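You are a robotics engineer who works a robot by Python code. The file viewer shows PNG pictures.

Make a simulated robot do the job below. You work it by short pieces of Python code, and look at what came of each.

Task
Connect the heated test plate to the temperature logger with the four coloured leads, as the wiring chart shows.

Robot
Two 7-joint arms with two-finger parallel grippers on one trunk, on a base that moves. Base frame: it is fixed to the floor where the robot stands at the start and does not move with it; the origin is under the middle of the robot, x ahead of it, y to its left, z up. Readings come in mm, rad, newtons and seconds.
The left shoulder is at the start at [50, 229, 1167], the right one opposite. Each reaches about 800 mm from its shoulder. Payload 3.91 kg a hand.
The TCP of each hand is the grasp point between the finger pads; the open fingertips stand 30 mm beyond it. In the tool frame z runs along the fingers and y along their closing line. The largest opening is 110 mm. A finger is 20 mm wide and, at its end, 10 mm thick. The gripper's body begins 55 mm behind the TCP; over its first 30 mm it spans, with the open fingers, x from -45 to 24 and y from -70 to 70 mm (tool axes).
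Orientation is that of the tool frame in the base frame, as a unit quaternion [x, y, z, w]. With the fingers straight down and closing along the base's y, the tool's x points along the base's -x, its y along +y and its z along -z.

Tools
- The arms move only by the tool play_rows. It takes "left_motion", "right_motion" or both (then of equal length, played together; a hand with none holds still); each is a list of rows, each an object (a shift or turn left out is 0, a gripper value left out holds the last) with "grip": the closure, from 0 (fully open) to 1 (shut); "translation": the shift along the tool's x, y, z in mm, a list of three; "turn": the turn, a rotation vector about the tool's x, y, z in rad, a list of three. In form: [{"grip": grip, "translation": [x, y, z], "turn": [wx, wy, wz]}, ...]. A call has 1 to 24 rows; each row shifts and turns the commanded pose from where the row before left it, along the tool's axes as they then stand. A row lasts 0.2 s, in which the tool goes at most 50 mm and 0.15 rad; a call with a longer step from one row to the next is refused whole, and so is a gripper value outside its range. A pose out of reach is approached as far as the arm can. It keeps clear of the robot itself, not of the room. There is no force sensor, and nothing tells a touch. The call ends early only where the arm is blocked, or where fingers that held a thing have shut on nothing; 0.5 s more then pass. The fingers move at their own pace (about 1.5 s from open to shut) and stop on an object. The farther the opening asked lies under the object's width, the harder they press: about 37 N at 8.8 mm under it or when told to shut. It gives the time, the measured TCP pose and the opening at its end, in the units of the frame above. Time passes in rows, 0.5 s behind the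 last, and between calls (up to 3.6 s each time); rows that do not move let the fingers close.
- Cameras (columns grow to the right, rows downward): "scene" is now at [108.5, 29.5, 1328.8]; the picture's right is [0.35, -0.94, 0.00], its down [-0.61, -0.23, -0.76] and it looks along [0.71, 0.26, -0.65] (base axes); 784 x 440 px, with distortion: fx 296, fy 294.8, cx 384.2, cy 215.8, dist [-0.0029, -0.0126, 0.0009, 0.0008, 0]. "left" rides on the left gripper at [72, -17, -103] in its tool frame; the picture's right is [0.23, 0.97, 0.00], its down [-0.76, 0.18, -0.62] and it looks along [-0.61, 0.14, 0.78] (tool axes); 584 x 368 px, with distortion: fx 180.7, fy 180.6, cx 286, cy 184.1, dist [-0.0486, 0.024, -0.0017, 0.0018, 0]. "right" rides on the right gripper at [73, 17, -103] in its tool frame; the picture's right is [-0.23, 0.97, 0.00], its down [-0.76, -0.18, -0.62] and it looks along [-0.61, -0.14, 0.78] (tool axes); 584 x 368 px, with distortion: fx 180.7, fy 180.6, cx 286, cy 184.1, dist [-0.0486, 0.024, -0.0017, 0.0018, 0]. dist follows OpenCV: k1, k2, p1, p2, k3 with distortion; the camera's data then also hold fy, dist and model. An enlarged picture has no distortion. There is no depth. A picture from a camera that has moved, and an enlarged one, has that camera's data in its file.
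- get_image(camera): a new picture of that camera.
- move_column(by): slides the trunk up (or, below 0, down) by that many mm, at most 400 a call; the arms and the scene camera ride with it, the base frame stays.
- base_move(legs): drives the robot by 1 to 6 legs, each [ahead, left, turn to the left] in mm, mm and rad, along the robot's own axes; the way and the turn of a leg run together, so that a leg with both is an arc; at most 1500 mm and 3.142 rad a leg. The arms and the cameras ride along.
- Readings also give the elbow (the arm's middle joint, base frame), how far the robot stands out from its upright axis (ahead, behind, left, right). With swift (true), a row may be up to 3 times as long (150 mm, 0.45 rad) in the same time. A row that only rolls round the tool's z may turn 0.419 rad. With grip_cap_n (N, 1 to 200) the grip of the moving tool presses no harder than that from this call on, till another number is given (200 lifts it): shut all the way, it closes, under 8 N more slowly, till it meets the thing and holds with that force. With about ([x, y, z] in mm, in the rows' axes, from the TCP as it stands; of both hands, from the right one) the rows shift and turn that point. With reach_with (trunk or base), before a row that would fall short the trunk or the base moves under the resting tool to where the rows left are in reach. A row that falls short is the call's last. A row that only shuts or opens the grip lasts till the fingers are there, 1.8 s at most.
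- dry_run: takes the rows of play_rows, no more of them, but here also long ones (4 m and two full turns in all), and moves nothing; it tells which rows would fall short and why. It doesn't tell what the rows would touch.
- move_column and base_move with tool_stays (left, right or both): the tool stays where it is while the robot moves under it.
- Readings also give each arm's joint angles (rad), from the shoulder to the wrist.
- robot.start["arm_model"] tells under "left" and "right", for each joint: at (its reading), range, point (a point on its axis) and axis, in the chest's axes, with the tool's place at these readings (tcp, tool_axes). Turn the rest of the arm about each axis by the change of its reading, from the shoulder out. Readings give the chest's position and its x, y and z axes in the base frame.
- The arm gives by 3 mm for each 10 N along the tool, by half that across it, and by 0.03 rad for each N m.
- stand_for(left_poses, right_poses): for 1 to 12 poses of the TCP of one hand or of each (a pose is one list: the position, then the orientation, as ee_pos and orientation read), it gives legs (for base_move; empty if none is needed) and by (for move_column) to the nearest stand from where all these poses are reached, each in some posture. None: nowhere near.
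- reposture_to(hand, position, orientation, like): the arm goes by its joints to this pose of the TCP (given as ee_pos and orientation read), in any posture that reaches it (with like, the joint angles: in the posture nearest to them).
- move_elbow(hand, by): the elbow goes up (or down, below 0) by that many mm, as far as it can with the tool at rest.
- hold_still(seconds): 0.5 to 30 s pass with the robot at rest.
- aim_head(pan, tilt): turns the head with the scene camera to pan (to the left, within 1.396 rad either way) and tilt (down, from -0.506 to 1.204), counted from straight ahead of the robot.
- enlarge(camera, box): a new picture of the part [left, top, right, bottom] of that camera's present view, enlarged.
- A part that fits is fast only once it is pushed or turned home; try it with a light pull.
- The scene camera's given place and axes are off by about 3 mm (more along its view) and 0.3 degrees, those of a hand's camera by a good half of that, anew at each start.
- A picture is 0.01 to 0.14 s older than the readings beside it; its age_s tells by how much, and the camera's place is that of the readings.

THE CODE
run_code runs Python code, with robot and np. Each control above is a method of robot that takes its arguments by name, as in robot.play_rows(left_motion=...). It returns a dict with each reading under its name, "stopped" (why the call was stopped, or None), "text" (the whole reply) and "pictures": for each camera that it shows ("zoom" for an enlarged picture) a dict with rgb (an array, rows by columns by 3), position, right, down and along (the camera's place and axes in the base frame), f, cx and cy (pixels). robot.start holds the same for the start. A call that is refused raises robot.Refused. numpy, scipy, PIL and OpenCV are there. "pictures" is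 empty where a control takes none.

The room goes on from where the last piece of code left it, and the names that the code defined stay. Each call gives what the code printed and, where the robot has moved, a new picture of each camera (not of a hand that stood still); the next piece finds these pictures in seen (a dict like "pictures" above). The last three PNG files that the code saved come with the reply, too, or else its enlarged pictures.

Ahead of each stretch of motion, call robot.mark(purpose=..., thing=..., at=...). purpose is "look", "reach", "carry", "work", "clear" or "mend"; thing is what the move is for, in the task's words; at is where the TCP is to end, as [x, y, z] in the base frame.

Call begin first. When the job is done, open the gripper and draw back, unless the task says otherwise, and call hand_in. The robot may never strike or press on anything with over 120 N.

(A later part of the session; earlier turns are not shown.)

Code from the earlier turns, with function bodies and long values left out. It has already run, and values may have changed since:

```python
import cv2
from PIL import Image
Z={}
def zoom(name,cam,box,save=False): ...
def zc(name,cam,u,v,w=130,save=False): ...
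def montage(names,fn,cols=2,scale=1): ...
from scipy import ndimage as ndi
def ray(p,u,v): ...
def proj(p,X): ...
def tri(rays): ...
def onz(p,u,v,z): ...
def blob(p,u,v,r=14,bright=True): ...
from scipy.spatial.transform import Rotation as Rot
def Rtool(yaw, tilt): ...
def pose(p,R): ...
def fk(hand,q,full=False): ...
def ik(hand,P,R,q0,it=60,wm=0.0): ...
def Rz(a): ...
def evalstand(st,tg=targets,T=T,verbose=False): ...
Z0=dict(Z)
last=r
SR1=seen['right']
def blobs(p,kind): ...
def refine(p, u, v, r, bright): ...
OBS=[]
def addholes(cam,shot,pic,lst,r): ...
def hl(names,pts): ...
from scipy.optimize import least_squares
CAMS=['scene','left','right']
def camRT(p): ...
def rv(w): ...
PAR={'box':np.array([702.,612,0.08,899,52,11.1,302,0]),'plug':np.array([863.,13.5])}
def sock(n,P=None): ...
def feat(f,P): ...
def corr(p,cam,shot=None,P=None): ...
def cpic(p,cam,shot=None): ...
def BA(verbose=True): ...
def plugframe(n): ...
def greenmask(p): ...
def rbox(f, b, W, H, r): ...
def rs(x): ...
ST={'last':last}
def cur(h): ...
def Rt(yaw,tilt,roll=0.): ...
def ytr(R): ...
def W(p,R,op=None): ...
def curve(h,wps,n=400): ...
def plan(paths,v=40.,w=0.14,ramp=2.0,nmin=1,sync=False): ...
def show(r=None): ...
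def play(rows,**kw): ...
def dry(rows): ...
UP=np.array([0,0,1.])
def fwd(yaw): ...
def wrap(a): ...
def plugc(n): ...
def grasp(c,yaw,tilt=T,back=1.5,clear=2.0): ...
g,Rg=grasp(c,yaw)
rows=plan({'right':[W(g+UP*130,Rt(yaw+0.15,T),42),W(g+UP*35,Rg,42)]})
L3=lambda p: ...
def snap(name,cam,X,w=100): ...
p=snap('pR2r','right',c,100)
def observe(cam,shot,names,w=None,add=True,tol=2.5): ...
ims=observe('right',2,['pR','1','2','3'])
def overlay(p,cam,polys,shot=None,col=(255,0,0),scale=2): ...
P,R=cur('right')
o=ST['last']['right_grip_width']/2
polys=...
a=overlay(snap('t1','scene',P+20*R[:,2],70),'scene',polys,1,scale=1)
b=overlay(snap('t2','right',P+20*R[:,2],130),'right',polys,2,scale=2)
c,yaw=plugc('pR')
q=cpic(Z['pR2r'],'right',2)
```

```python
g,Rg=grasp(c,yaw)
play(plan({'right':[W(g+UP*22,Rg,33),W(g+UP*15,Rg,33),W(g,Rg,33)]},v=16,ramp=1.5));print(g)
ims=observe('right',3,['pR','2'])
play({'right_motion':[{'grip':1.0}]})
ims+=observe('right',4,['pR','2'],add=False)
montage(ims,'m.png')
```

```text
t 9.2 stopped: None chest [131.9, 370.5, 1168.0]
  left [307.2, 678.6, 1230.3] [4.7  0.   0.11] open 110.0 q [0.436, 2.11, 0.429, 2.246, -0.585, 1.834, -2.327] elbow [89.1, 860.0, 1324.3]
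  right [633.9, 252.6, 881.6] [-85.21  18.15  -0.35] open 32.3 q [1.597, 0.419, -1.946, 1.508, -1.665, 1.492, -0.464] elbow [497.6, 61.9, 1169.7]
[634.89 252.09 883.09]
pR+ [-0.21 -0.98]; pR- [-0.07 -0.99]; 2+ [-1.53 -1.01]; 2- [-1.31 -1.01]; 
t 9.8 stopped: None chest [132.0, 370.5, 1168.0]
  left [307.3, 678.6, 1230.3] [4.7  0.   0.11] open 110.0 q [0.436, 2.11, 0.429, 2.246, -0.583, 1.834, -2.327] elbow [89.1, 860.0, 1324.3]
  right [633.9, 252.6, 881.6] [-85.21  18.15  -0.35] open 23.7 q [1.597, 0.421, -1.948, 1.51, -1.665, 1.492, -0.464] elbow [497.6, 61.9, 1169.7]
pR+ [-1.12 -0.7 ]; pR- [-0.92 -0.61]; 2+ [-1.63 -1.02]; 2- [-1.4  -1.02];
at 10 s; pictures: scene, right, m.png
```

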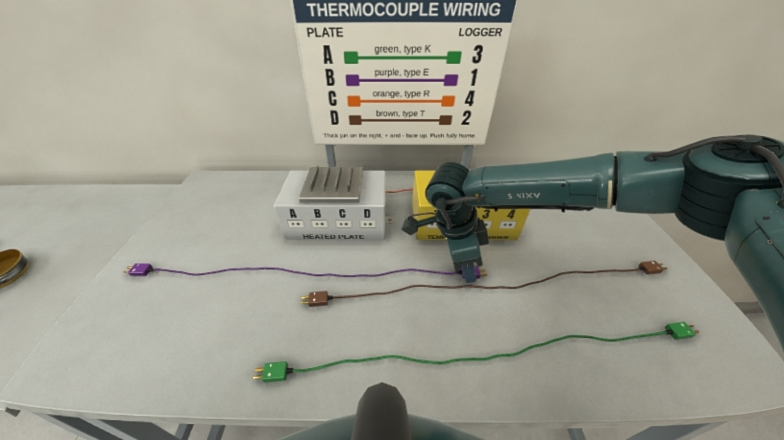

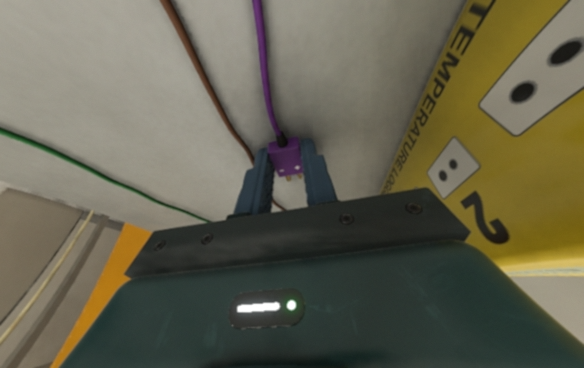

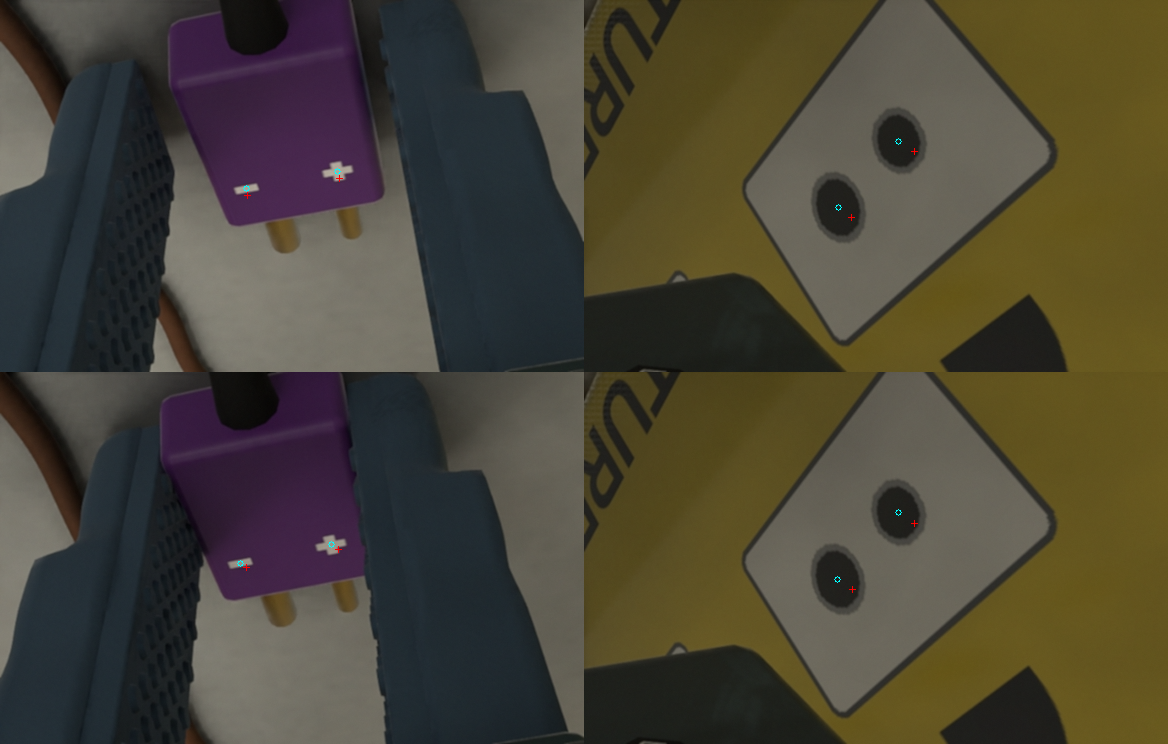

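```python
def mount(r,p,h):
    P=np.array(r[h+'_ee_pos']);R=Rot.from_quat(r[h+'_orientation']).as_matrix();Rc,t=camRT(p)
    return R.T@(t-P),R.T@Rc
for r_,p_ in [(robot.start,robot.start['pictures']['right']),(last,SR1),(ST['last'],seen['right'])]:
    t,R=mount(r_,p_,'right');print(t,Rot.from_matrix(R).as_rotvec()*1000,r_['right_orientation'])
    Pf,Rf=fk('right',r_['right_joint angles']);Rb=np.array(r_['chest axes']).T
    print('  fk-read',Rb@Pf+r_['chest position']-np.array(r_['right_ee_pos']),np.degrees(ytr(Rb@Rf)))
for n in ['pR_right_3','2_right_3','pR_right_4','2_right_4']: print(Z[n]['position'],Z[n]['along']*1000)
print(Z['pR_right_2']['position'])
BA(2);print({k:v*[1,1,1,1e3,1e3,1e3] for k,v in PAR.items() if k[0]=='s'})
```

```text
[  72.71   16.9  -104.55] [-480.55 -604.25 1723.8 ] [0.0, 1.0, 0.0, -0.001]
  fk-read [-0.94  0.04 -0.2 ] [-0.    0.01 -0.02]
[  72.43   17.46 -103.55] [-478.15 -601.36 1722.66] [-0.04, 0.999, 0.0, 0.001]
  fk-read [-1.26 -0.81  0.5 ] [ 4.76  0.01 -0.02]
[  72.51   17.41 -102.28] [-477.77 -603.43 1724.56] [0.668, 0.727, -0.109, 0.114]
  fk-read [-0.01 -1.31  0.16] [-85.27  18.18  -0.41]
[643.4 354.5 956.1] [ -77.4 -829.6 -553. ]
[643.4 354.5 956.1] [ -77.4 -829.6 -553. ]
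[643.3 354.5 956.1] [ -77.1 -829.5 -553.2]
[643.3 354.5 956.1] [ -77.1 -829.5 -553.2]
[643.4 354.1 993.4]
rms 0.30200592340493193 bad []
box [702.6  612.2    4.26 899.14  52.07  11.09 300.34  -0.03] +- [0.6  0.61 0.06 1.28 0.06 0.03 0.3  0.16]
plug [862.24  13.47] +- [1.29 0.04]
m_scene [ 0.55  2.46  1.22  4.09 -2.56  2.08] +- [0.59 1.15 0.82 0.82 1.01 0.95]
m_left [ 1.88  1.19 -1.44  0.45  1.71 -0.51] +- [0.74 1.2  0.95 1.57 0.97 1.05]
m_right [-0.41 -0.58  0.5  -1.46 -1.72  0.65] +- [0.46 0.95 0.91 0.76 0.86 0.97]
{'s_scene_0': array([-0.11,  0.04, -0.05,  0.09, -0.02,  0.07]), 's_scene_1': array([ 0.12, -0.  ,  0.07,  0.06, -0.08,  0.01]), 's_right_1': array([-0.04, -0.15, -0.34,  0.22,  0.05, -0.86]), 's_left_1': array([-0.01,  0.24,  0.14, -0.76,  0.1 ,  0.47]), 's_right_0': array([-0.04,  0.06,  0.48, -0.25, -0.41,  0.66]), 's_left_0': array([ 0.09, -0.18, -0.21,  0.82,  0.09, -0.53]), 's_right_2': array([-0.02, -0.58,  0.71,  0.23, -0.03,  0.03]), 's_right_3': array([ 0.09,  0.68, -0.9 , -0.36,  0.19,  0.23])}
at 10 s; pictures: none, as the robot has not moved
```

```python
import inspect
def BA(verbose=True):
    for o in OBS: PAR.setdefault(f's_{o[0]}_{o[1]}',np.zeros(6))
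    keys=list(PAR);sz=np.cumsum([0]+[len(PAR[k]) for k in keys])
    un=lambda x:{k:x[sz[i]:sz[i+1]] for i,k in enumerate(keys)}
    shots=sorted(set((o[0],str(o[1])) for o in OBS));feats=sorted(set(o[3] for o in OBS))
    si=np.array([shots.index((o[0],str(o[1]))) for o in OBS]);fi=np.array([feats.index(o[3]) for o in OBS])
    base={}
    for o in OBS: base.setdefault((o[0],str(o[1])),camRT(Z[o[2]]))
    xy=np.array([[(o[4]-Z[o[2]]['cx'])/Z[o[2]]['f'],(o[5]-Z[o[2]]['cy'])/Z[o[2]]['f']] for o in OBS])
    sg=np.array([0.0001 if o[0]=='scene' else 0.00025 for o in OBS])
    def res(x):
        P=un(x);Rs=[];ts=[];pr=[]
        for c,s in shots:
            R,t=base[(c,s)];e=P[f's_{c}_{s}'];m=P['m_'+c]+e
            Rs.append(R@rv(m[3:]));ts.append(t+R@m[:3]);pr+= [e[:3]/0.8,e[3:]/0.0015]
        Rs=np.array(Rs);ts=np.array(ts);F=np.array([feat(f,P) for f in feats])
        c=np.einsum('nij,ni->nj',Rs[si],F[fi]-ts[si])
        r=(c[:,:2]/c[:,2:]-xy)/sg[:,None]
        for cm in CAMS:
            k=1 if cm=='scene' else 0.6
            pr+=[P['m_'+cm][:3]/(3*k),P['m_'+cm][3:]/(0.005*k)]
        pr.append(P['box'][7:]/0.2);pr.append([(P['box'][4]-52)/0.03])
        return np.concatenate([r.ravel()]+pr)
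    x0=np.concatenate([PAR[k] for k in keys])
    s=least_squares(res,x0,x_scale='jac',loss='soft_l1',f_scale=2.5,max_nfev=25)
    PAR.update({k:v.copy() for k,v in un(s.x).items()})
    sd=un(np.sqrt(np.diag(np.linalg.pinv(s.jac.T@s.jac))))
    r=s.fun[:2*len(OBS)].reshape(-1,2)
    print('rms',round(np.sqrt((r**2).mean()),2),'bad',[(OBS[i][2],OBS[i][3],r[i]) for i in np.where(np.abs(r).max(1)>4)[0]])
    if verbose:
        for k in keys:
            sc=np.array([1,1,1,1e3,1e3,1e3]) if k[0] in 'ms' else (np.array([1,1,57.296]) if k[0]=='P' else (np.array([1,1,57.296,1,1,1,1,1]) if k=='box' else 1))
            if verbose is True or k[0] not in 'sP': print(k,PAR[k]*sc,'+-',sd[k]*sc)
observe('right',3,['1']);BA(2)
def nxy(p,u,v): return np.array([(u-p['cx'])/p['f'],(v-p['cy'])/p['f'],1.])
def camzoom(name,h,Xc,w=100):
    u=286+180.7*Xc[0]/Xc[2];v=184.1+180.6*Xc[1]/Xc[2]
    return zc(name,h,u,v,w)
def seemarks(h,Xp,Xm,name):
    p=camzoom(name,h,(Xp+Xm)/2,96);out=[]
    for X in (Xp,Xm):
        u,v=p['cx']+p['f']*X[0]/X[2],p['cy']+p['f']*X[1]/X[2]
        o=refine(p,u,v,32,True);o=refine(p,o[0],o[1],22,True);out.append(nxy(p,o[0],o[1]))
    return out
HOLD={}
def inhand(h,n,shot):
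    # plug pose (centre) in the camera frame, taken while it still lies flat on the table
    Rc,tc=corr(Z[f'{n}_{h}_{shot}'],h,shot)
    m=seemarks(h,Rc.T@(feat(n+'+',PAR)-tc),Rc.T@(feat(n+'-',PAR)-tc),n+'_held')
    X=[tc+(Rc@a)*(PAR['plug'][0]-tc[2])/(Rc@a)[2] for a in m]
    v=X[0]-X[1];yaw=np.arctan2(v[1],v[0])-np.pi/2;c=(X[0]+X[1])/2-5.8*fwd(yaw)-6.9*UP
    P,R=cur(h)
    yv=R[:,1];xv=np.cross(yv,UP);xv/=np.linalg.norm(xv);Rp=np.stack([xv,yv,np.cross(xv,yv)],1)
    print(n,'sep',np.linalg.norm(v),'yaw marks/hand',np.degrees(wrap(yaw)),np.degrees(ytr(R)[0]),'centre in tool',R.T@(c-P),'in cam',Rc.T@(c-tc))
    HOLD[h]=dict(n=n,R=Rc.T@Rp,t=Rc.T@(c-tc),marks=[Rc.T@(x-tc) for x in X],Rt=R.T@Rp,tt=R.T@(c-P))
inhand('right','pR',3)
def RB(): return Rz(PAR['box'][2])
def at_socket(h,s,gap,dl=0,dz=0):
    # tool pose with the pin tips 'gap' in front of the face
    H=HOLD[h];R=RB()@H['Rt'].T;c=sock(s)+RB()@np.array([-32-gap,dl,dz]);return c-R@H['tt'],R
P0,R0=cur('right');P1,R1=at_socket('right','1',6)
rows=plan({'right':[W(P0+UP*48,R0),W(*at_socket('right','1',55,0,8)),W(P1,R1)]},v=30)
dry(rows)
robot.mark(purpose="carry",thing="purple lead's plug to logger socket 1",at=L3(P1))
play(rows);print(P1)
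```

```text
1+ [-1.61 -0.11]; 1- [-1.22 -0.25]; 
rms 0.53 bad []
box [702.53 611.66   4.25 899.66  52.01  11.07 299.96  -0.04] +- [0.81 0.68 0.08 1.26 0.03 0.01 0.17 0.09]
plug [862.78  13.45] +- [1.26 0.02]
m_scene [ 0.59  2.24  1.6   4.22 -2.36  2.17] +- [0.89 1.23 0.98 1.07 1.41 1.32]
m_left [ 1.21  1.16 -1.15  0.09  1.76 -0.4 ] +- [0.89 1.22 1.06 1.47 1.3  1.38]
m_right [-0.52 -0.23  0.6  -1.3  -1.51  0.84] +- [0.64 0.98 0.98 0.84 1.17 1.16]
pR sep 13.460644054814617 yaw marks/hand -84.18693470700384 -85.21295811078218 centre in tool [-3.24  0.09 28.13] in cam [  1.01 -21.4  150.83]
every row is in reach
t 13.1 stopped: None chest [131.7, 370.3, 1165.9]
  left [307.3, 678.6, 1230.3] [4.7  0.   0.11] open 110.0 q [0.435, 2.112, 0.429, 2.244, -0.583, 1.836, -2.328] elbow [84.9, 860.6, 1326.6]
  right [675.7, 308.0, 927.5] [ 4.12 18.09  0.39] open 23.7 q [1.693, 0.485, -1.925, 1.63, -1.785, 1.141, -1.908] elbow [491.2, 41.5, 1191.6]
[675.03 308.74 925.38]
at 13 s; pictures: scene, right, 094_zoom.png, 095_zoom.png
```

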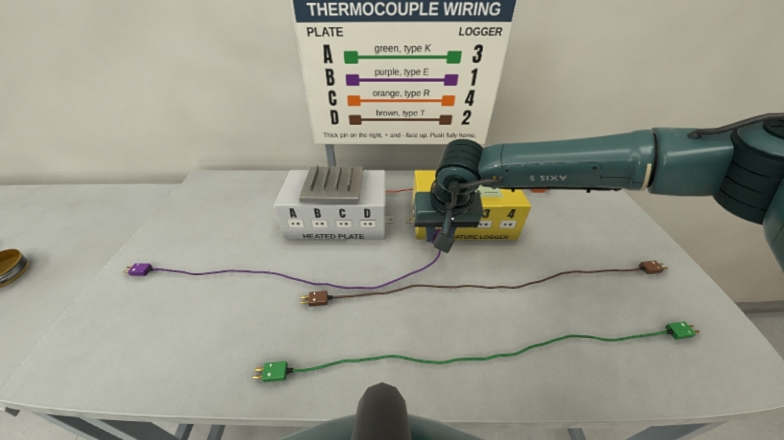

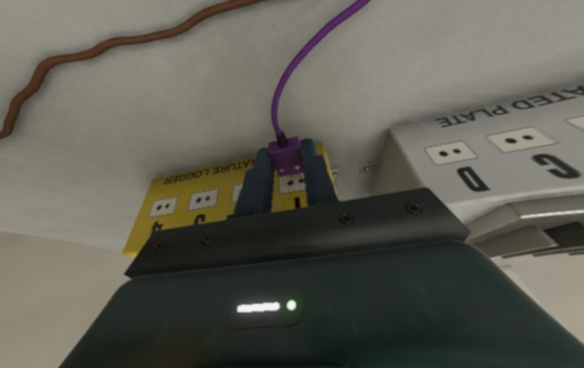

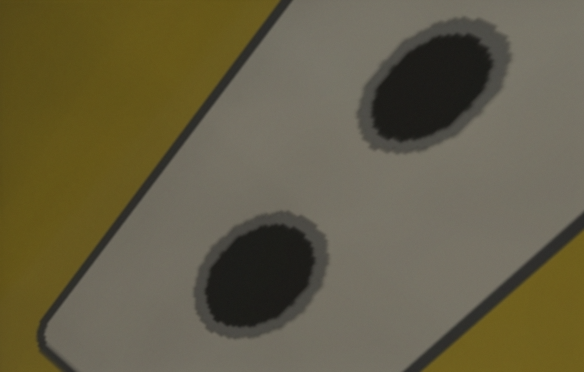

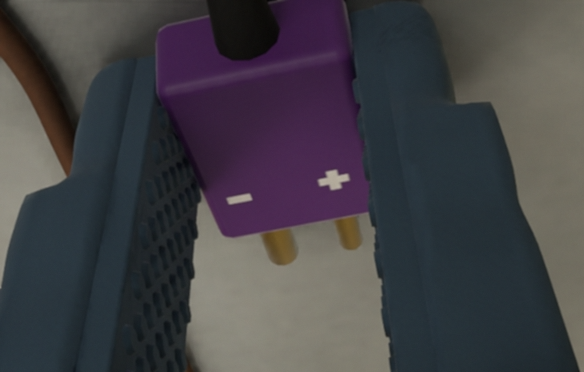

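```python
def plugwire():
    out=[]
    out.append([(17-.6,12.5-.6,6.5-.6),(17-.6,-12.5+.6,6.5-.6),(-17+.6,-12.5+.6,6.5-.6),(-17+.6,12.5-.6,6.5-.6),(17-.6,12.5-.6,6.5-.6)])
    out.append([(-17+.6,12.5-.6,6.5-.6),(-17+.6,12.5-.6,-6.5+.6),(-17+.6,-12.5+.6,-6.5+.6),(-17+.6,-12.5+.6,6.5-.6)])
    for s,r_ in((1,1.8),(-1,2.4)):
        out.append([(17,s*5.55,0),(32,s*5.55,0)])
        out.append([(30,s*5.55+r_*np.cos(a),r_*np.sin(a)) for a in np.linspace(0,2*np.pi,20)])
    return [np.array(o,float) for o in out]
def pinoffset(p,H):
    # lateral offset of the visible pin parts against the model, in mm
    im=p['rgb'].astype(np.float32);gold=(im[...,0]-im[...,2])/(im[...,0]+im[...,2]+10);out=[]
    for s in(1,-1):
        ys=np.linspace(-4.5,4.5,91);prof=0
        for x in (27,27.5,28,28.5):
            X=np.stack([np.full_like(ys,x),s*5.55+ys,0*ys],1)@H['R'].T+H['t']
            prof=prof+ndi.map_coordinates(gold,[p['cy']+p['f']*X[:,1]/X[:,2],p['cx']+p['f']*X[:,0]/X[:,2]],order=1)/4
        th=(prof.max()+max(prof.min(),0.05))/2;L,_=ndi.label(prof>th);m=L==L[np.argmax(prof*(np.abs(ys)<2.5))]
        out.append((ys[m].mean(),m.sum()*0.1))
    return np.array(out)
def align(h,s,shot,others):
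    ims=observe(h,shot,[s]+list(others),tol=4);BA(False)
    H=HOLD[h];m=seemarks(h,*H['marks'],'held')
    slip=[a[:2]*X[2]-X[:2] for a,X in zip(m,H['marks'])];print('slip',np.array(slip).ravel())
    p=Z['held'];po=pinoffset(p,H);print('pins off,width',po.ravel())
    Rc,tc=corr(p,h,shot);Rp=Rc@H['R'];c=tc+Rc@H['t']
    tip=c+Rp@np.array([32,po[:,0].mean()*1.15,0]);e=RB().T@(tip-sock(s));a=Rot.from_matrix(RB().T@Rp).as_rotvec()
    print('tip f,l,z',e,'rot deg',np.degrees(a),'shot',PAR[f's_{h}_{shot}']*[1,1,1,1e3,1e3,1e3])
    polys=[w@Rp.T+c for w in plugwire()]+[[feat(s+k,PAR),feat(s+k,PAR)+RB()@np.array([e[0],0,0])] for k in '+-']
    im=overlay(p,h,polys,shot);Image.fromarray(im).save(h+'.png')
    H.update(e=e,a=a,tip=tip);return ims
ims=align('right','1',5,'34CD');montage(ims,'m.png',3)
```

```text
1+ [-0.51  0.39]; 1- [-0.44  0.54]; 3+ [-0.35  0.25]; 3- [-0.33  0.26]; 4+ [-0.02  0.24]; 4- [0.01 0.23]; C+ [-0.1   0.29]; C- [-0.18  0.31]; D+ [-0.31  0.3 ]; D- [-0.36  0.31]; 
rms 0.6 bad []
slip [-0.04  0.08 -0.08 -0.01]
pins off,width [0.6 3.1 0.3 3.9]
tip f,l,z [-5.78 -0.11  0.91] rot deg [ 0.36 -0.    0.04] shot [ 0.6  -0.28 -0.07 -0.21 -1.82 -0.11]
at 13 s; pictures: right.png, m.png
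```

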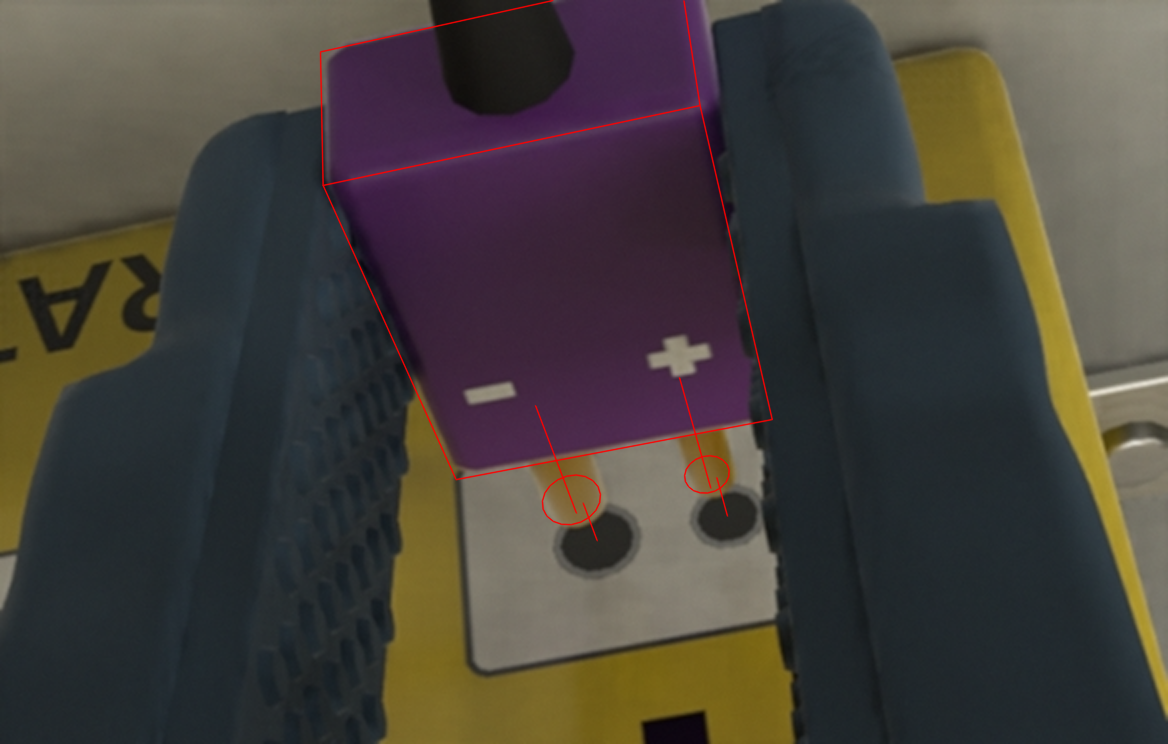

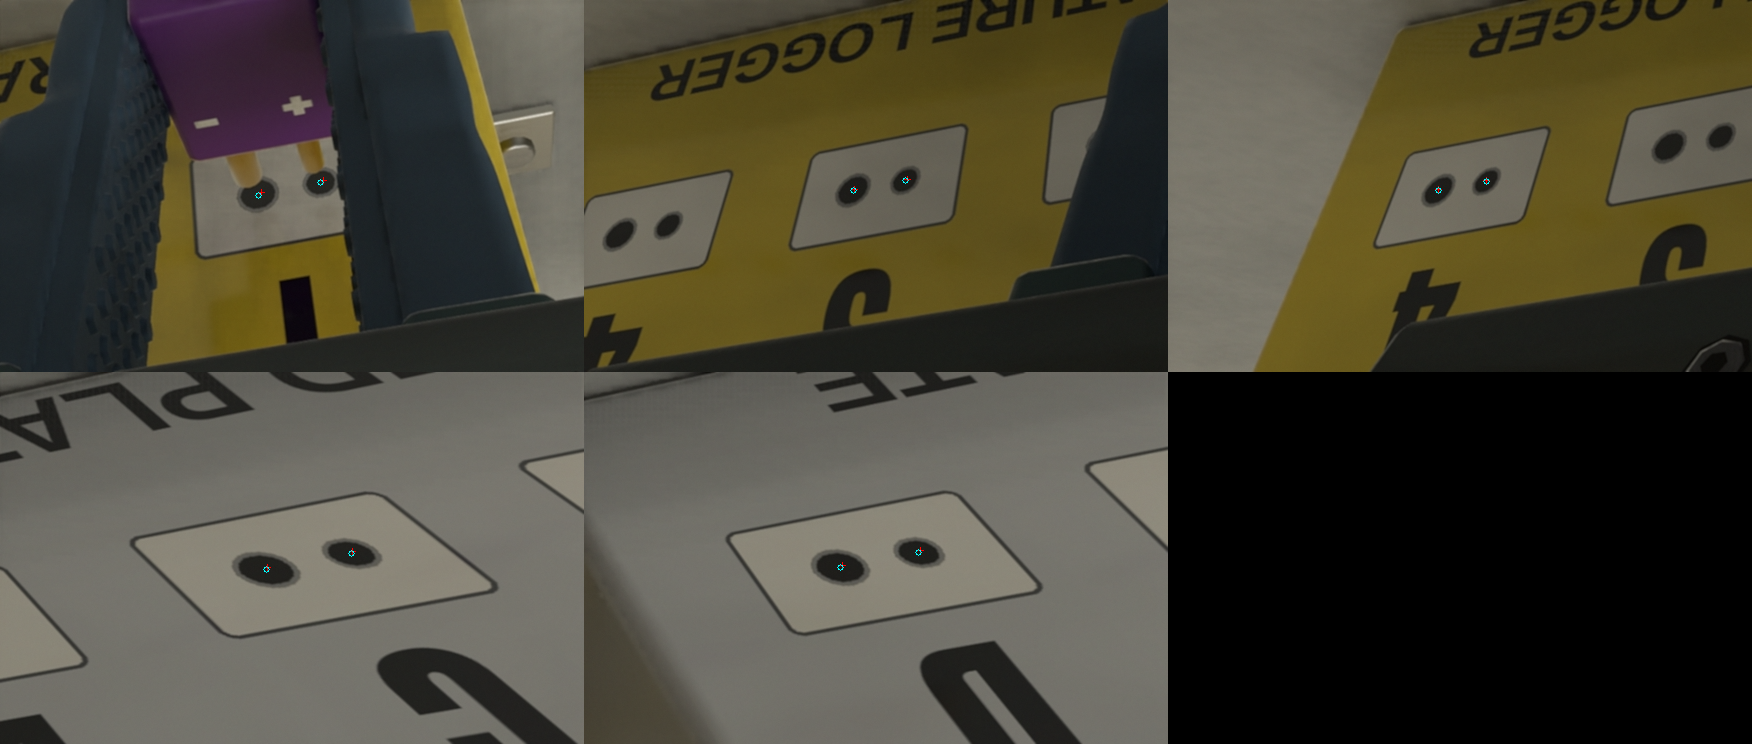

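```python
def boxrows(h,steps):
    P,R=cur(h);out=[]
    for s in steps:
        row={'translation':L3(R.T@RB()@np.array(s[:3],float))}
        if len(s)>3:
            w=R.T@RB()@np.array(s[3:6],float);row['turn']=L3(w);R=R@rv(w)
        out.append(row)
    return out
H=HOLD['right'];e=H['e'];a=H['a']
robot.mark(purpose="work",thing="purple lead's plug into logger socket 1",at=L3(at_socket('right','1',-15)[0]))
play({'right_motion':boxrows('right',[np.r_[2,-e[1],-e[2]],[2,0,0],[2,0,0],[2,0,0],[2,0,0]])})
def check(h,s,shot,others):
    ims=observe(h,shot,list(others),tol=4);BA(False)
    H=HOLD[h];m=seemarks(h,*H['marks'],'held')
    slip=[a[:2]*X[2]-X[:2] for a,X in zip(m,H['marks'])];print('slip',np.array(slip).ravel())
    p=Z['held'];Rc,tc=corr(p,h,shot);Rp=Rc@H['R'];c=tc+Rc@H['t']
    tip=c+Rp@np.array([32,0,0]);e=RB().T@(tip-sock(s));a=Rot.from_matrix(RB().T@Rp).as_rotvec()
    X=np.mean([tc+(Rc@k)*(sock(s)[2]+6.9-tc[2])/(Rc@k)[2] for k in m],0)
    print('tip f,l,z',e,'rot',np.degrees(a),'| marks if at socket height',RB().T@(X-sock(s)))
    Image.fromarray(cv2.resize(p['rgb'],None,fx=1.5,fy=1.5,interpolation=cv2.INTER_CUBIC)).save(h+'.png');H.update(e=e,a=a)
    return ims
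check('right','1',6,'34CD');
```

```text
t 14.5 stopped: None chest [131.6, 370.3, 1165.8]
  left [307.2, 678.7, 1230.2] [4.7  0.   0.11] open 110.0 q [0.435, 2.112, 0.429, 2.244, -0.583, 1.836, -2.328] elbow [84.9, 860.6, 1326.6]
  right [684.0, 309.0, 925.4] [ 4.24 18.09  0.37] open 23.7 q [1.686, 0.469, -1.92, 1.585, -1.772, 1.138, -1.939] elbow [492.4, 47.7, 1192.1]
3+ [ 0.96 -0.09]; 3- [ 0.94 -0.08]; 4+ [ 1.09 -0.02]; 4- [ 1.08 -0.  ]; C+ [ 0.15 -0.05]; C- [ 0.18 -0.04]; D+ [ 0.39 -0.09]; D- [ 0.39 -0.08]; 
rms 0.6 bad []
slip [-0.03  0.08 -0.08 -0.01]
tip f,l,z [ 3.46 -0.25 -0.09] rot [ 0.33  0.08 -0.02] | marks if at socket height [-22.76  -0.27   6.9 ]
at 14 s; pictures: scene, right, right.png
```

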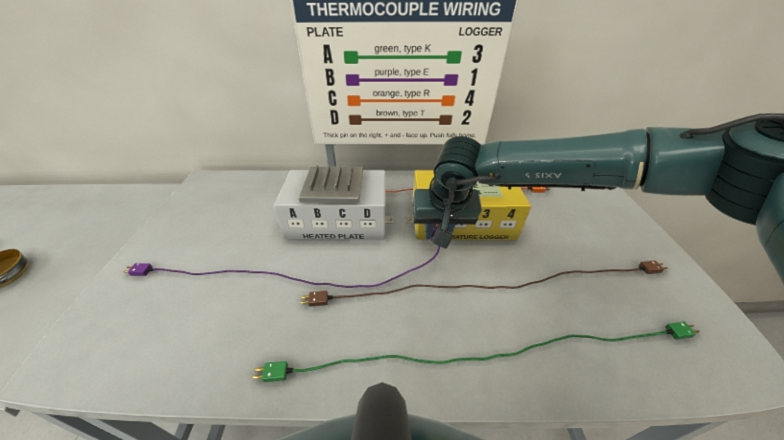

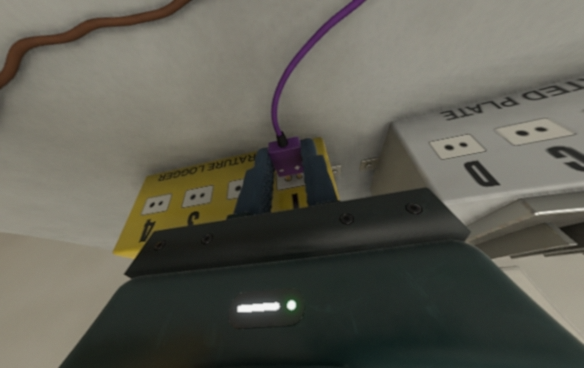

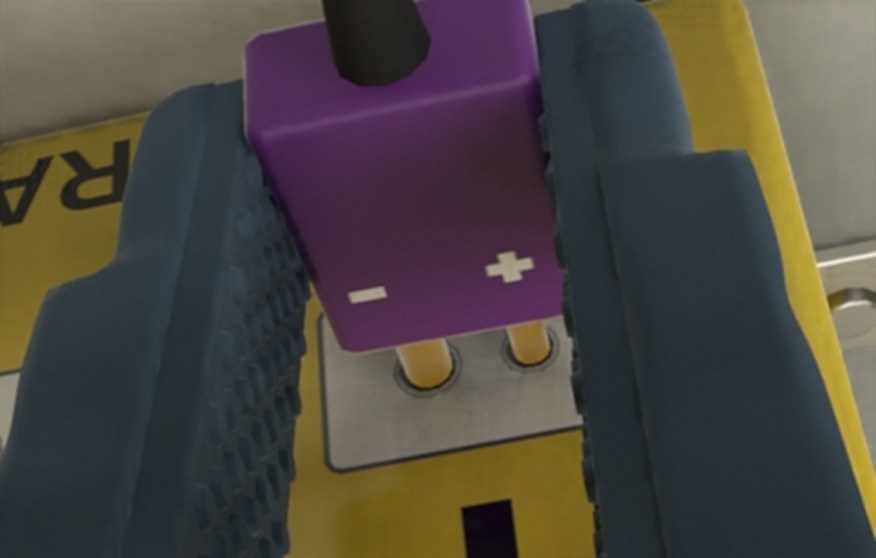

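```python
play({'right_motion':boxrows('right',[[3,0.15,0],[3.5,0,0],[3,0,0],[2.5,0,0],[1.8,0,0]])})
check('right','1',7,'34CD');
zc('logger','scene',470,208,130,True);
```

```text
t 15.9 stopped: None chest [131.3, 371.4, 1166.0]
  left [306.3, 677.2, 1230.6] [4.7  0.   0.11] open 110.0 q [0.435, 2.112, 0.429, 2.244, -0.583, 1.836, -2.328] elbow [84.9, 860.6, 1326.6]
  right [695.6, 310.3, 926.3] [ 4.16 17.49 -0.06] open 23.7 q [1.676, 0.445, -1.913, 1.52, -1.747, 1.143, -1.983] elbow [497.6, 55.5, 1189.0]
3+ [-0.34  1.16]; 3- [-0.35  1.16]; 4+ [-0.31  1.24]; 4- [-0.33  1.24]; C+ [-1.44  1.21]; C- [-1.35  1.2 ]; D+ [-1.02  1.22]; D- [-0.97  1.2 ]; 
rms 0.6 bad [('1_right_5', '1-', array([-1.25, -4.07]))]
slip [-0.03  0.08 -0.08 -0.01]
tip f,l,z [13.7  -0.24 -0.16] rot [-0.02  0.63 -0.17] | marks if at socket height [-12.22  -0.18   6.9 ]
at 16 s; pictures: scene, right, right.png, logger.png
```

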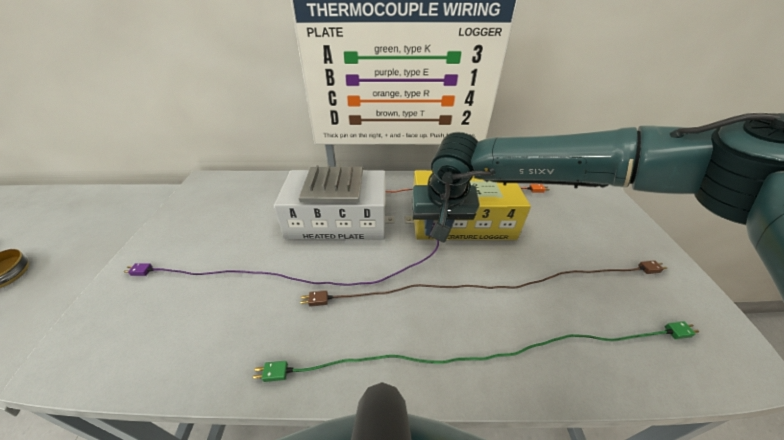

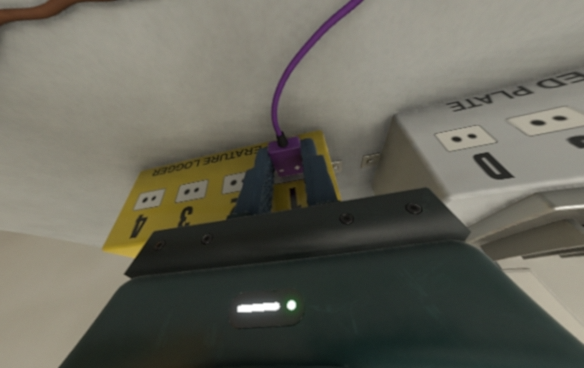

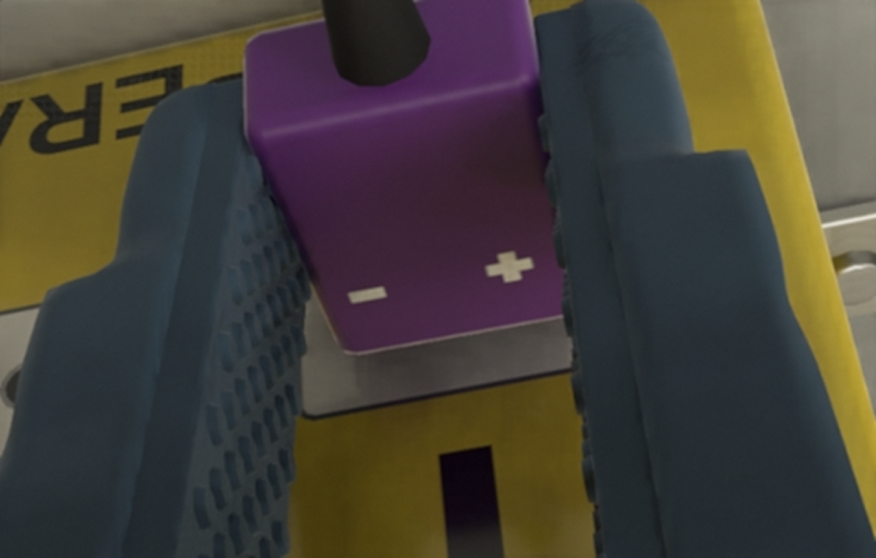

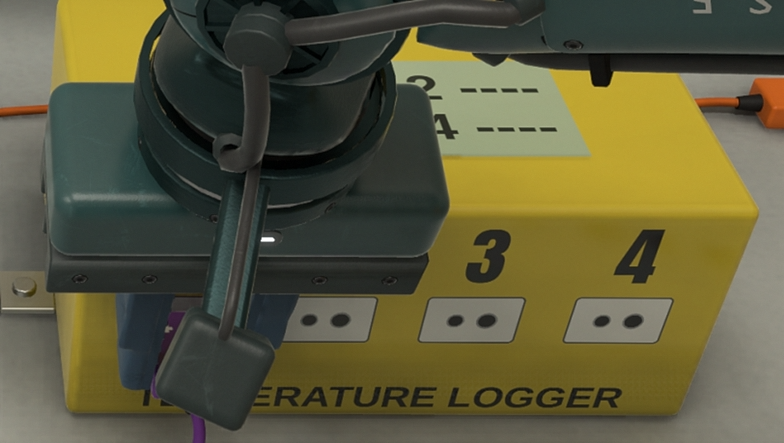

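```python
OBS[:]=[o for o in OBS if o[2]!='1_right_5']
play({'right_motion':boxrows('right',[[1.5,0,0,0,-0.004,0],[1.5,0,0,0,-0.004,0]])},about=L3(HOLD['right']['tt']+HOLD['right']['Rt']@np.array([22,0,0])))
check('right','1',8,'34CD');
```

```text
t 16.6 stopped: None chest [130.9, 370.7, 1166.7]
  left [306.3, 676.5, 1230.8] [ 4.7   0.11 -0.  ] open 110.0 q [0.435, 2.112, 0.429, 2.244, -0.583, 1.836, -2.328] elbow [84.9, 860.6, 1326.6]
  right [697.7, 311.6, 925.2] [ 4.39 18.18 -0.12] open 23.7 q [1.676, 0.443, -1.916, 1.518, -1.759, 1.138, -1.984] elbow [497.6, 55.5, 1189.0]
3+ [-0.62  0.12]; 3- [-0.69  0.15]; 4+ [-0.74  0.33]; 4- [-0.79  0.36]; C+ [ 2.33 -0.75]; C- not found
D+ [ 1.61 -0.53]; D- [ 1.42 -0.47]; 
rms 378.8 bad [('logger', '1+', array([-2139.59, -1302.79])), ('logger', '1-', array([-2164.06, -1306.47])), ('logger', '3+', array([-2371.81, -1339.24])), ('logger', '3-', array([-2397.88, -1343.44])), ('logger', '4+', array([-2493.72, -1357.42])), ('logger', '4-', array([-2520.63, -1361.59])), ('logger1', '4+', array([4.02, 1.33]))]
slip [-0.03  0.09 -0.06 -0.01]
tip f,l,z [15.68 -0.08 -0.05] rot [-0.11  0.01  0.12] | marks if at socket height [-10.53  -0.09   6.9 ]
at 17 s; pictures: scene, right.png
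```

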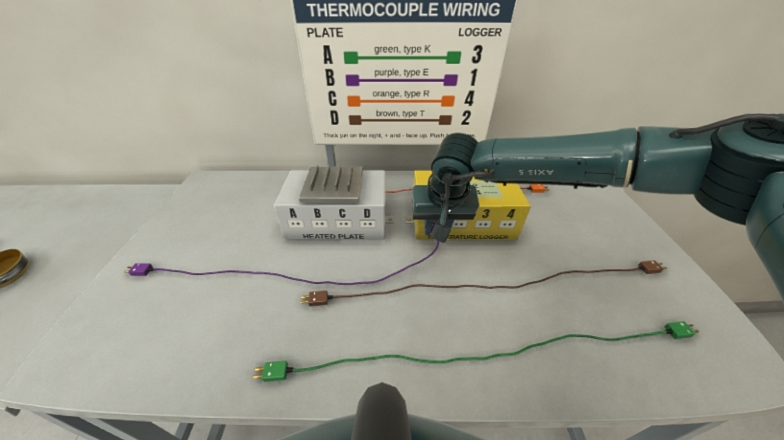

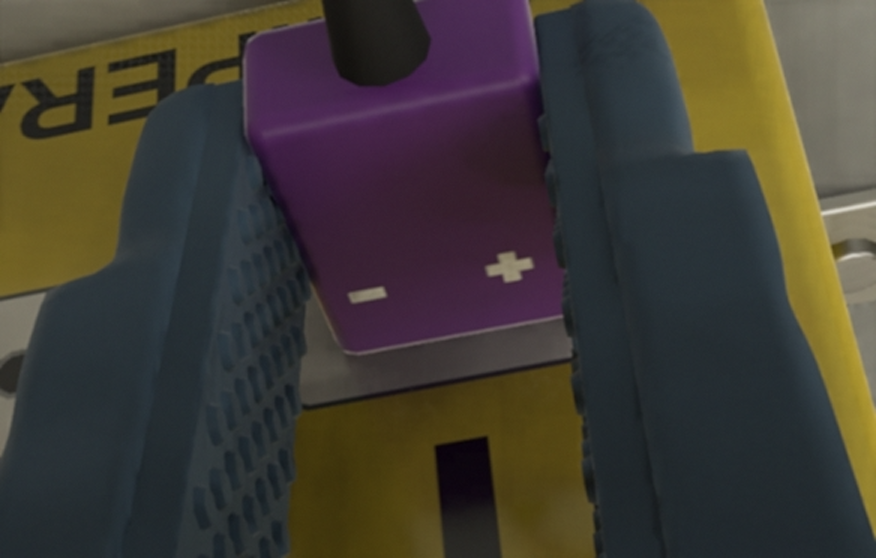

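```python
Z['logger']=Z0['logger'];BA(2)
SH=[100]
def locate(h,names):
    # camera pose from the socket holes, scene model held fixed
    SH[0]+=1;shot=SH[0];n0=len(OBS)
    import io,contextlib
    with contextlib.redirect_stdout(io.StringIO()): ims=observe(h,shot,list(names),tol=4.5)
    ob=OBS[n0:];del OBS[n0:]
    R0,t0=camRT(Z[ob[0][2]]);F=np.array([feat(o[3],PAR) for o in ob]);xy=np.array([nxy(Z[o[2]],o[4],o[5])[:2] for o in ob])
    def res(e):
        m=PAR['m_'+h]+e;c=(F-(t0+R0@m[:3]))@(R0@rv(m[3:]))
        return np.r_[((c[:,:2]/c[:,2:]-xy)/0.00025).ravel(),e[:3]/0.8,e[3:]/0.0015]
    s=least_squares(res,np.zeros(6),x_scale=[1,1,1,.002,.002,.002],loss='soft_l1',f_scale=2)
    PAR[f's_{h}_{shot}']=s.x;pose_=corr(Z[ob[0][2]],h,shot);del PAR[f's_{h}_{shot}']
    print(h,'holes',[o[3] for o in ob],'max res',np.abs(s.fun[:-6]).max().round(1),'shot',s.x*[1,1,1,1e3,1e3,1e3])
    return pose_
def check(h,s,others,pins=False):
    Rc,tc=locate(h,others)
    H=HOLD[h];m=seemarks(h,*H['marks'],'held')
    slip=[a[:2]*X[2]-X[:2] for a,X in zip(m,H['marks'])]
    p=Z['held'];Rp=Rc@H['R'];c=tc+Rc@H['t']
    if pins: po=pinoffset(p,H);H['po']=float(np.clip(po[:,0].mean(),-0.5,0.5));print('pins',po.ravel())
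    tip=c+Rp@np.array([32,H.get('po',0),0]);e=RB().T@(tip-sock(s));a=Rot.from_matrix(RB().T@Rp).as_rotvec()
    X=np.mean([tc+(Rc@k)*(sock(s)[2]+6.9-tc[2])/(Rc@k)[2] for k in m],0)
    print('  slip',np.array(slip).ravel(),'TIP f,l,z',e,'rot',np.degrees(a),'| marks at socket height',(RB().T@(X-sock(s)))[:2])
    im=cv2.resize(p['rgb'],None,fx=1.5,fy=1.5,interpolation=cv2.INTER_CUBIC)
    if pins:
        q=dict(p);q.update(position=tc,right=Rc[:,0],down=Rc[:,1],along=Rc[:,2])
        for Pl in [w@Rp.T+c for w in plugwire()]+[[feat(s+k,PAR),feat(s+k,PAR)+RB()@np.array([e[0],0,0])] for k in '+-']:
            uv=(proj(q,np.array(Pl))+0.5)*1.5-0.5;cv2.polylines(im,[(uv*16).round().astype(np.int32)],False,(255,0,0),1,cv2.LINE_AA,4)
    Image.fromarray(im).save(h+'.png');H.update(e=e,a=a)
check('right','1','34CD')
play({'right_motion':boxrows('right',[[1.5,0,0]])})
check('right','1','34CD')
```

```text
rms 0.56 bad []
box [702.8  611.71   4.26 899.76  52.    11.08 300.05  -0.11] +- [0.62 0.52 0.07 1.15 0.03 0.01 0.17 0.07]
plug [862.87  13.46] +- [1.15 0.02]
m_scene [ 0.58  2.04  1.54  4.24 -2.29  2.23] +- [0.86 1.09 0.95 1.07 1.35 1.27]
m_left [ 1.25  1.38 -1.21  0.07  1.7  -0.34] +- [0.86 1.13 1.01 1.46 1.27 1.32]
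m_right [-0.29 -0.29  0.58 -1.28 -1.94  1.22] +- [0.49 0.94 0.77 0.81 1.04 0.9 ]
right holes ['3+', '3-', '4+', '4-', 'C+', 'C-', 'D+', 'D-'] max res 1.5 shot [ 0.15 -0.08  1.12 -0.08 -1.26  0.95]
  slip [-0.03  0.08 -0.06 -0.01] TIP f,l,z [15.74 -0.15 -0.09] rot [-0.11 -0.01  0.12] | marks at socket height [-10.52  -0.16]
t 16.8 stopped: None chest [131.0, 370.6, 1166.7]
  left [306.4, 676.5, 1230.7] [ 4.7   0.11 -0.  ] open 110.0 q [0.435, 2.112, 0.429, 2.244, -0.583, 1.836, -2.328] elbow [84.9, 860.6, 1326.6]
  right [697.8, 311.6, 925.3] [ 4.26 18.07 -0.21] open 23.7 q [1.676, 0.442, -1.915, 1.517, -1.756, 1.138, -1.986] elbow [495.2, 54.6, 1190.3]
right holes ['3+', '3-', '4+', '4-', 'C+', 'C-', 'D+', 'D-'] max res 0.9 shot [ 1.4  -1.13 -0.44  0.51 -0.57  1.24]
  slip [-0.03  0.08 -0.05 -0.02] TIP f,l,z [15.76 -0.16 -0.16] rot [-0.16  0.22  0.12] | marks at socket height [-10.45  -0.17]
at 17 s; pictures: scene, right.png
```

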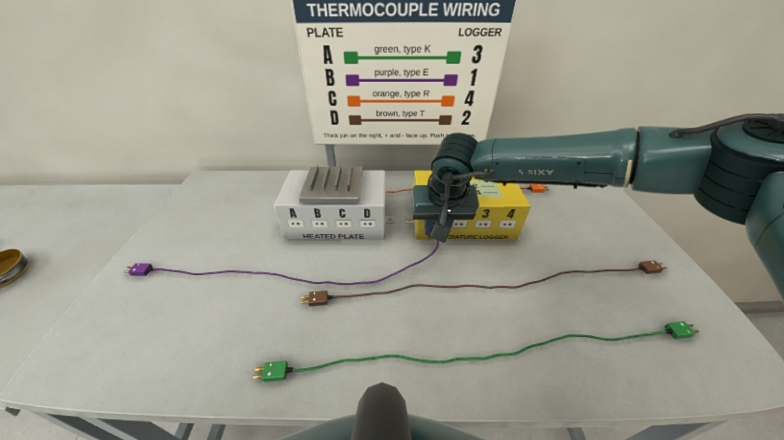

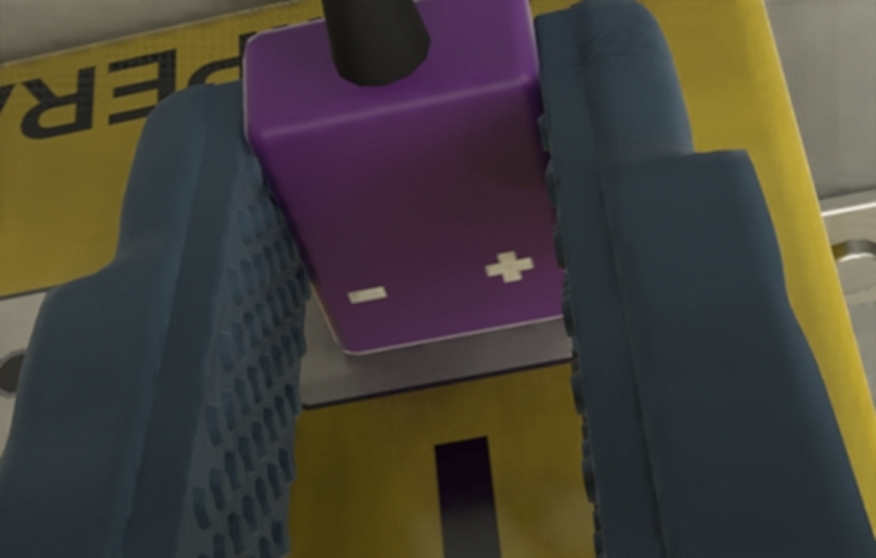

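```python
AB=lambda h:L3(HOLD[h]['tt']+HOLD[h]['Rt']@np.array([22,0,0]))
play({'right_motion':boxrows('right',[[-2,0,0,0,0.004,0],[-2,0,0,0,0.004,0]])},about=AB('right'))
check('right','1','34CD')
```

```text
t 17.5 stopped: None chest [130.9, 370.6, 1167.2]
  left [305.6, 676.2, 1230.7] [ 4.7 -0.   0. ] open 110.0 q [0.435, 2.112, 0.429, 2.244, -0.583, 1.836, -2.328] elbow [84.9, 860.6, 1326.6]
  right [697.7, 311.4, 925.2] [ 4.43 18.19  0.1 ] open 23.7 q [1.676, 0.449, -1.915, 1.525, -1.761, 1.134, -1.983] elbow [494.3, 56.0, 1188.5]
right holes ['3+', '3-', '4+', '4-', 'C+', 'D+', 'D-'] max res 1.6 shot [-0.63  0.13  0.46 -0.53 -2.26 -1.28]
  slip [-0.02  0.08 -0.06 -0.01] TIP f,l,z [15.76 -0.13 -0.09] rot [0.08 0.01 0.21] | marks at socket height [-10.5   -0.21]
at 18 s; pictures: scene, right.png
```

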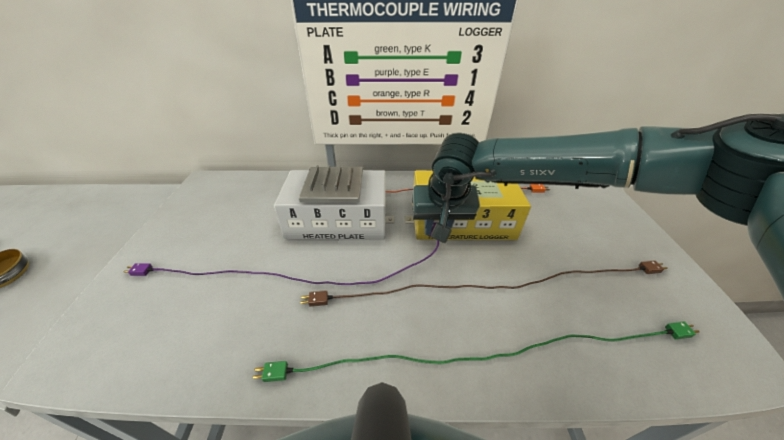

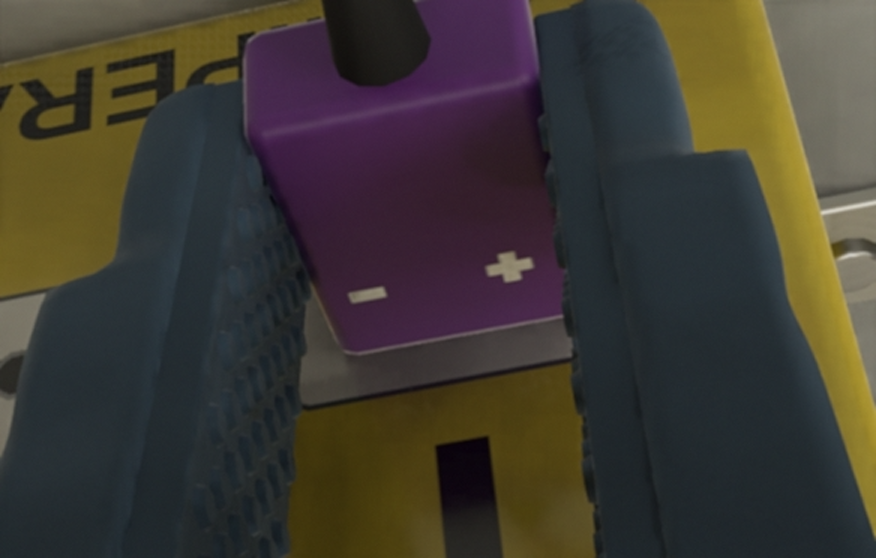

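```python
H=HOLD['right'];tt=H['tt']+H['Rt']@np.array([32,0,0])
for q,t in [([1.693,0.485,-1.925,1.63,-1.785,1.141,-1.908],-5.78),([1.686,0.469,-1.92,1.585,-1.772,1.138,-1.939],3.46),([1.676,0.445,-1.913,1.52,-1.747,1.143,-1.983],13.7),([1.676,0.443,-1.916,1.518,-1.759,1.138,-1.984],15.74),([1.676,0.442,-1.915,1.517,-1.756,1.138,-1.986],15.76),([1.676,0.449,-1.915,1.525,-1.761,1.134,-1.983],15.76)]:
    P,R=fk('right',q);print(P+R@tt-[t,0,0],np.degrees(ytr(R)))
print(ST['last']['text'])
zc('tmp','scene',325,290,110,True);
```

```text
[ 585.46 -107.95 -266.05] [-0.56 18.07  0.4 ]
[ 585.53 -107.42 -266.32] [-0.55 18.03  0.36]
[ 586.43 -107.87 -267.56] [-0.78 17.46  0.04]
[ 586.95 -108.01 -267.26] [-0.46 18.11 -0.23]
[ 586.71 -107.18 -267.11] [-0.39 18.   -0.14]
[ 586.23 -108.32 -266.99] [-0.37 18.19  0.04]
clock: 17.5
left_ee_pos: [305.6, 676.2, 1230.7]
left_orientation: [-0.041, 0.999, 0.0, 0.0]
left_grip_width: 110.0
left_joint angles: [0.435, 2.112, 0.429, 2.244, -0.583, 1.836, -2.328]
left_elbow: [84.9, 860.6, 1326.6]
right_ee_pos: [697.7, 311.4, 925.2]
right_orientation: [-0.038, 0.987, 0.007, 0.158]
right_grip_width: 23.7
right_joint angles: [1.676, 0.449, -1.915, 1.525, -1.761, 1.134, -1.983]
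right_elbow: [494.3, 56.0, 1188.5]
right joints allow a turn about the tool's z of: [5.061, -1.047]
trunk travel left (down, up): [-387.0, 116.0]
robot x, y, heading: [130.2, 374.7, 0.087]
stands out: [582.0, 295.0, 565.0, 417.0]
chest position: [130.9, 370.6, 1167.2]
chest axes: [[0.9965, 0.0833, 0.0006], [-0.0833, 0.9965, 0.0001], [-0.0006, -0.0001, 1.0]]
head pan, tilt: [0.0, 0.71]
at 18 s; pictures: tmp.png
```

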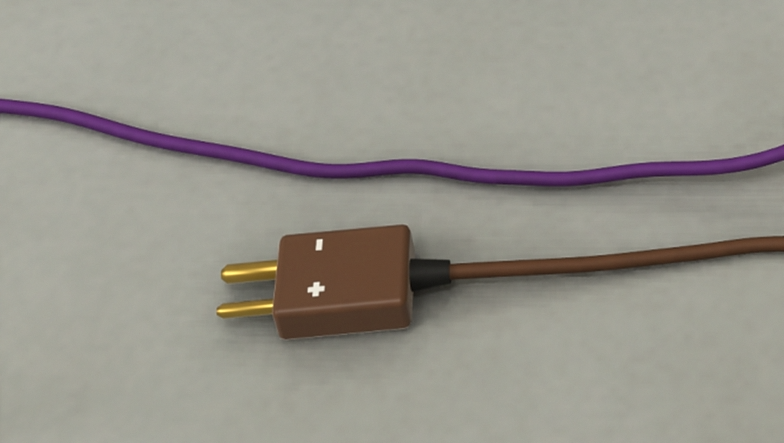

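```python
play({'right_motion':boxrows('right',[[-2,0,0],[-1.6,0,0]])})
check('right','1','34CD')
P,R=fk('right',ST['last']['right_joint angles']);print(P+R@tt-[HOLD['right']['e'][0],0,0])
c,yaw=plugc('bL');q=cpic(Z['tmp'],'scene')
print([Rz(yaw).T@(onz(q,u,v,851.5)-c) for u,v in [(260,158),(320,170),(360,169),(400,166)]])
```

```text
t 18.1 stopped: None chest [133.7, 371.0, 1166.8]
  left [307.8, 677.4, 1229.9] [ 4.7  -0.23 -0.11] open 110.0 q [0.435, 2.112, 0.429, 2.244, -0.583, 1.836, -2.328] elbow [84.9, 860.6, 1326.6]
  right [697.6, 311.4, 925.0] [ 4.32 18.55  0.11] open 23.7 q [1.677, 0.452, -1.915, 1.536, -1.768, 1.131, -1.974] elbow [495.8, 52.1, 1189.7]
right holes ['3+', '3-', '4+', '4-', 'C+', 'C-', 'D+', 'D-'] max res 1.6 shot [ 0.58 -0.03  0.87 -0.21 -1.47  0.78]
  slip [-0.02  0.08 -0.05 -0.01] TIP f,l,z [15.75 -0.15 -0.05] rot [ 0.19 -0.32  0.16] | marks at socket height [-10.7   -0.18]
[ 584.84 -107.12 -266.44]
[array([ 25.98, -45.54,  -4.47]), array([  9.28, -39.43,  -4.47]), array([ -1.62, -38.43,  -4.47]), array([-12.51, -38.11,  -4.47])]
at 18 s; pictures: scene, right.png
```

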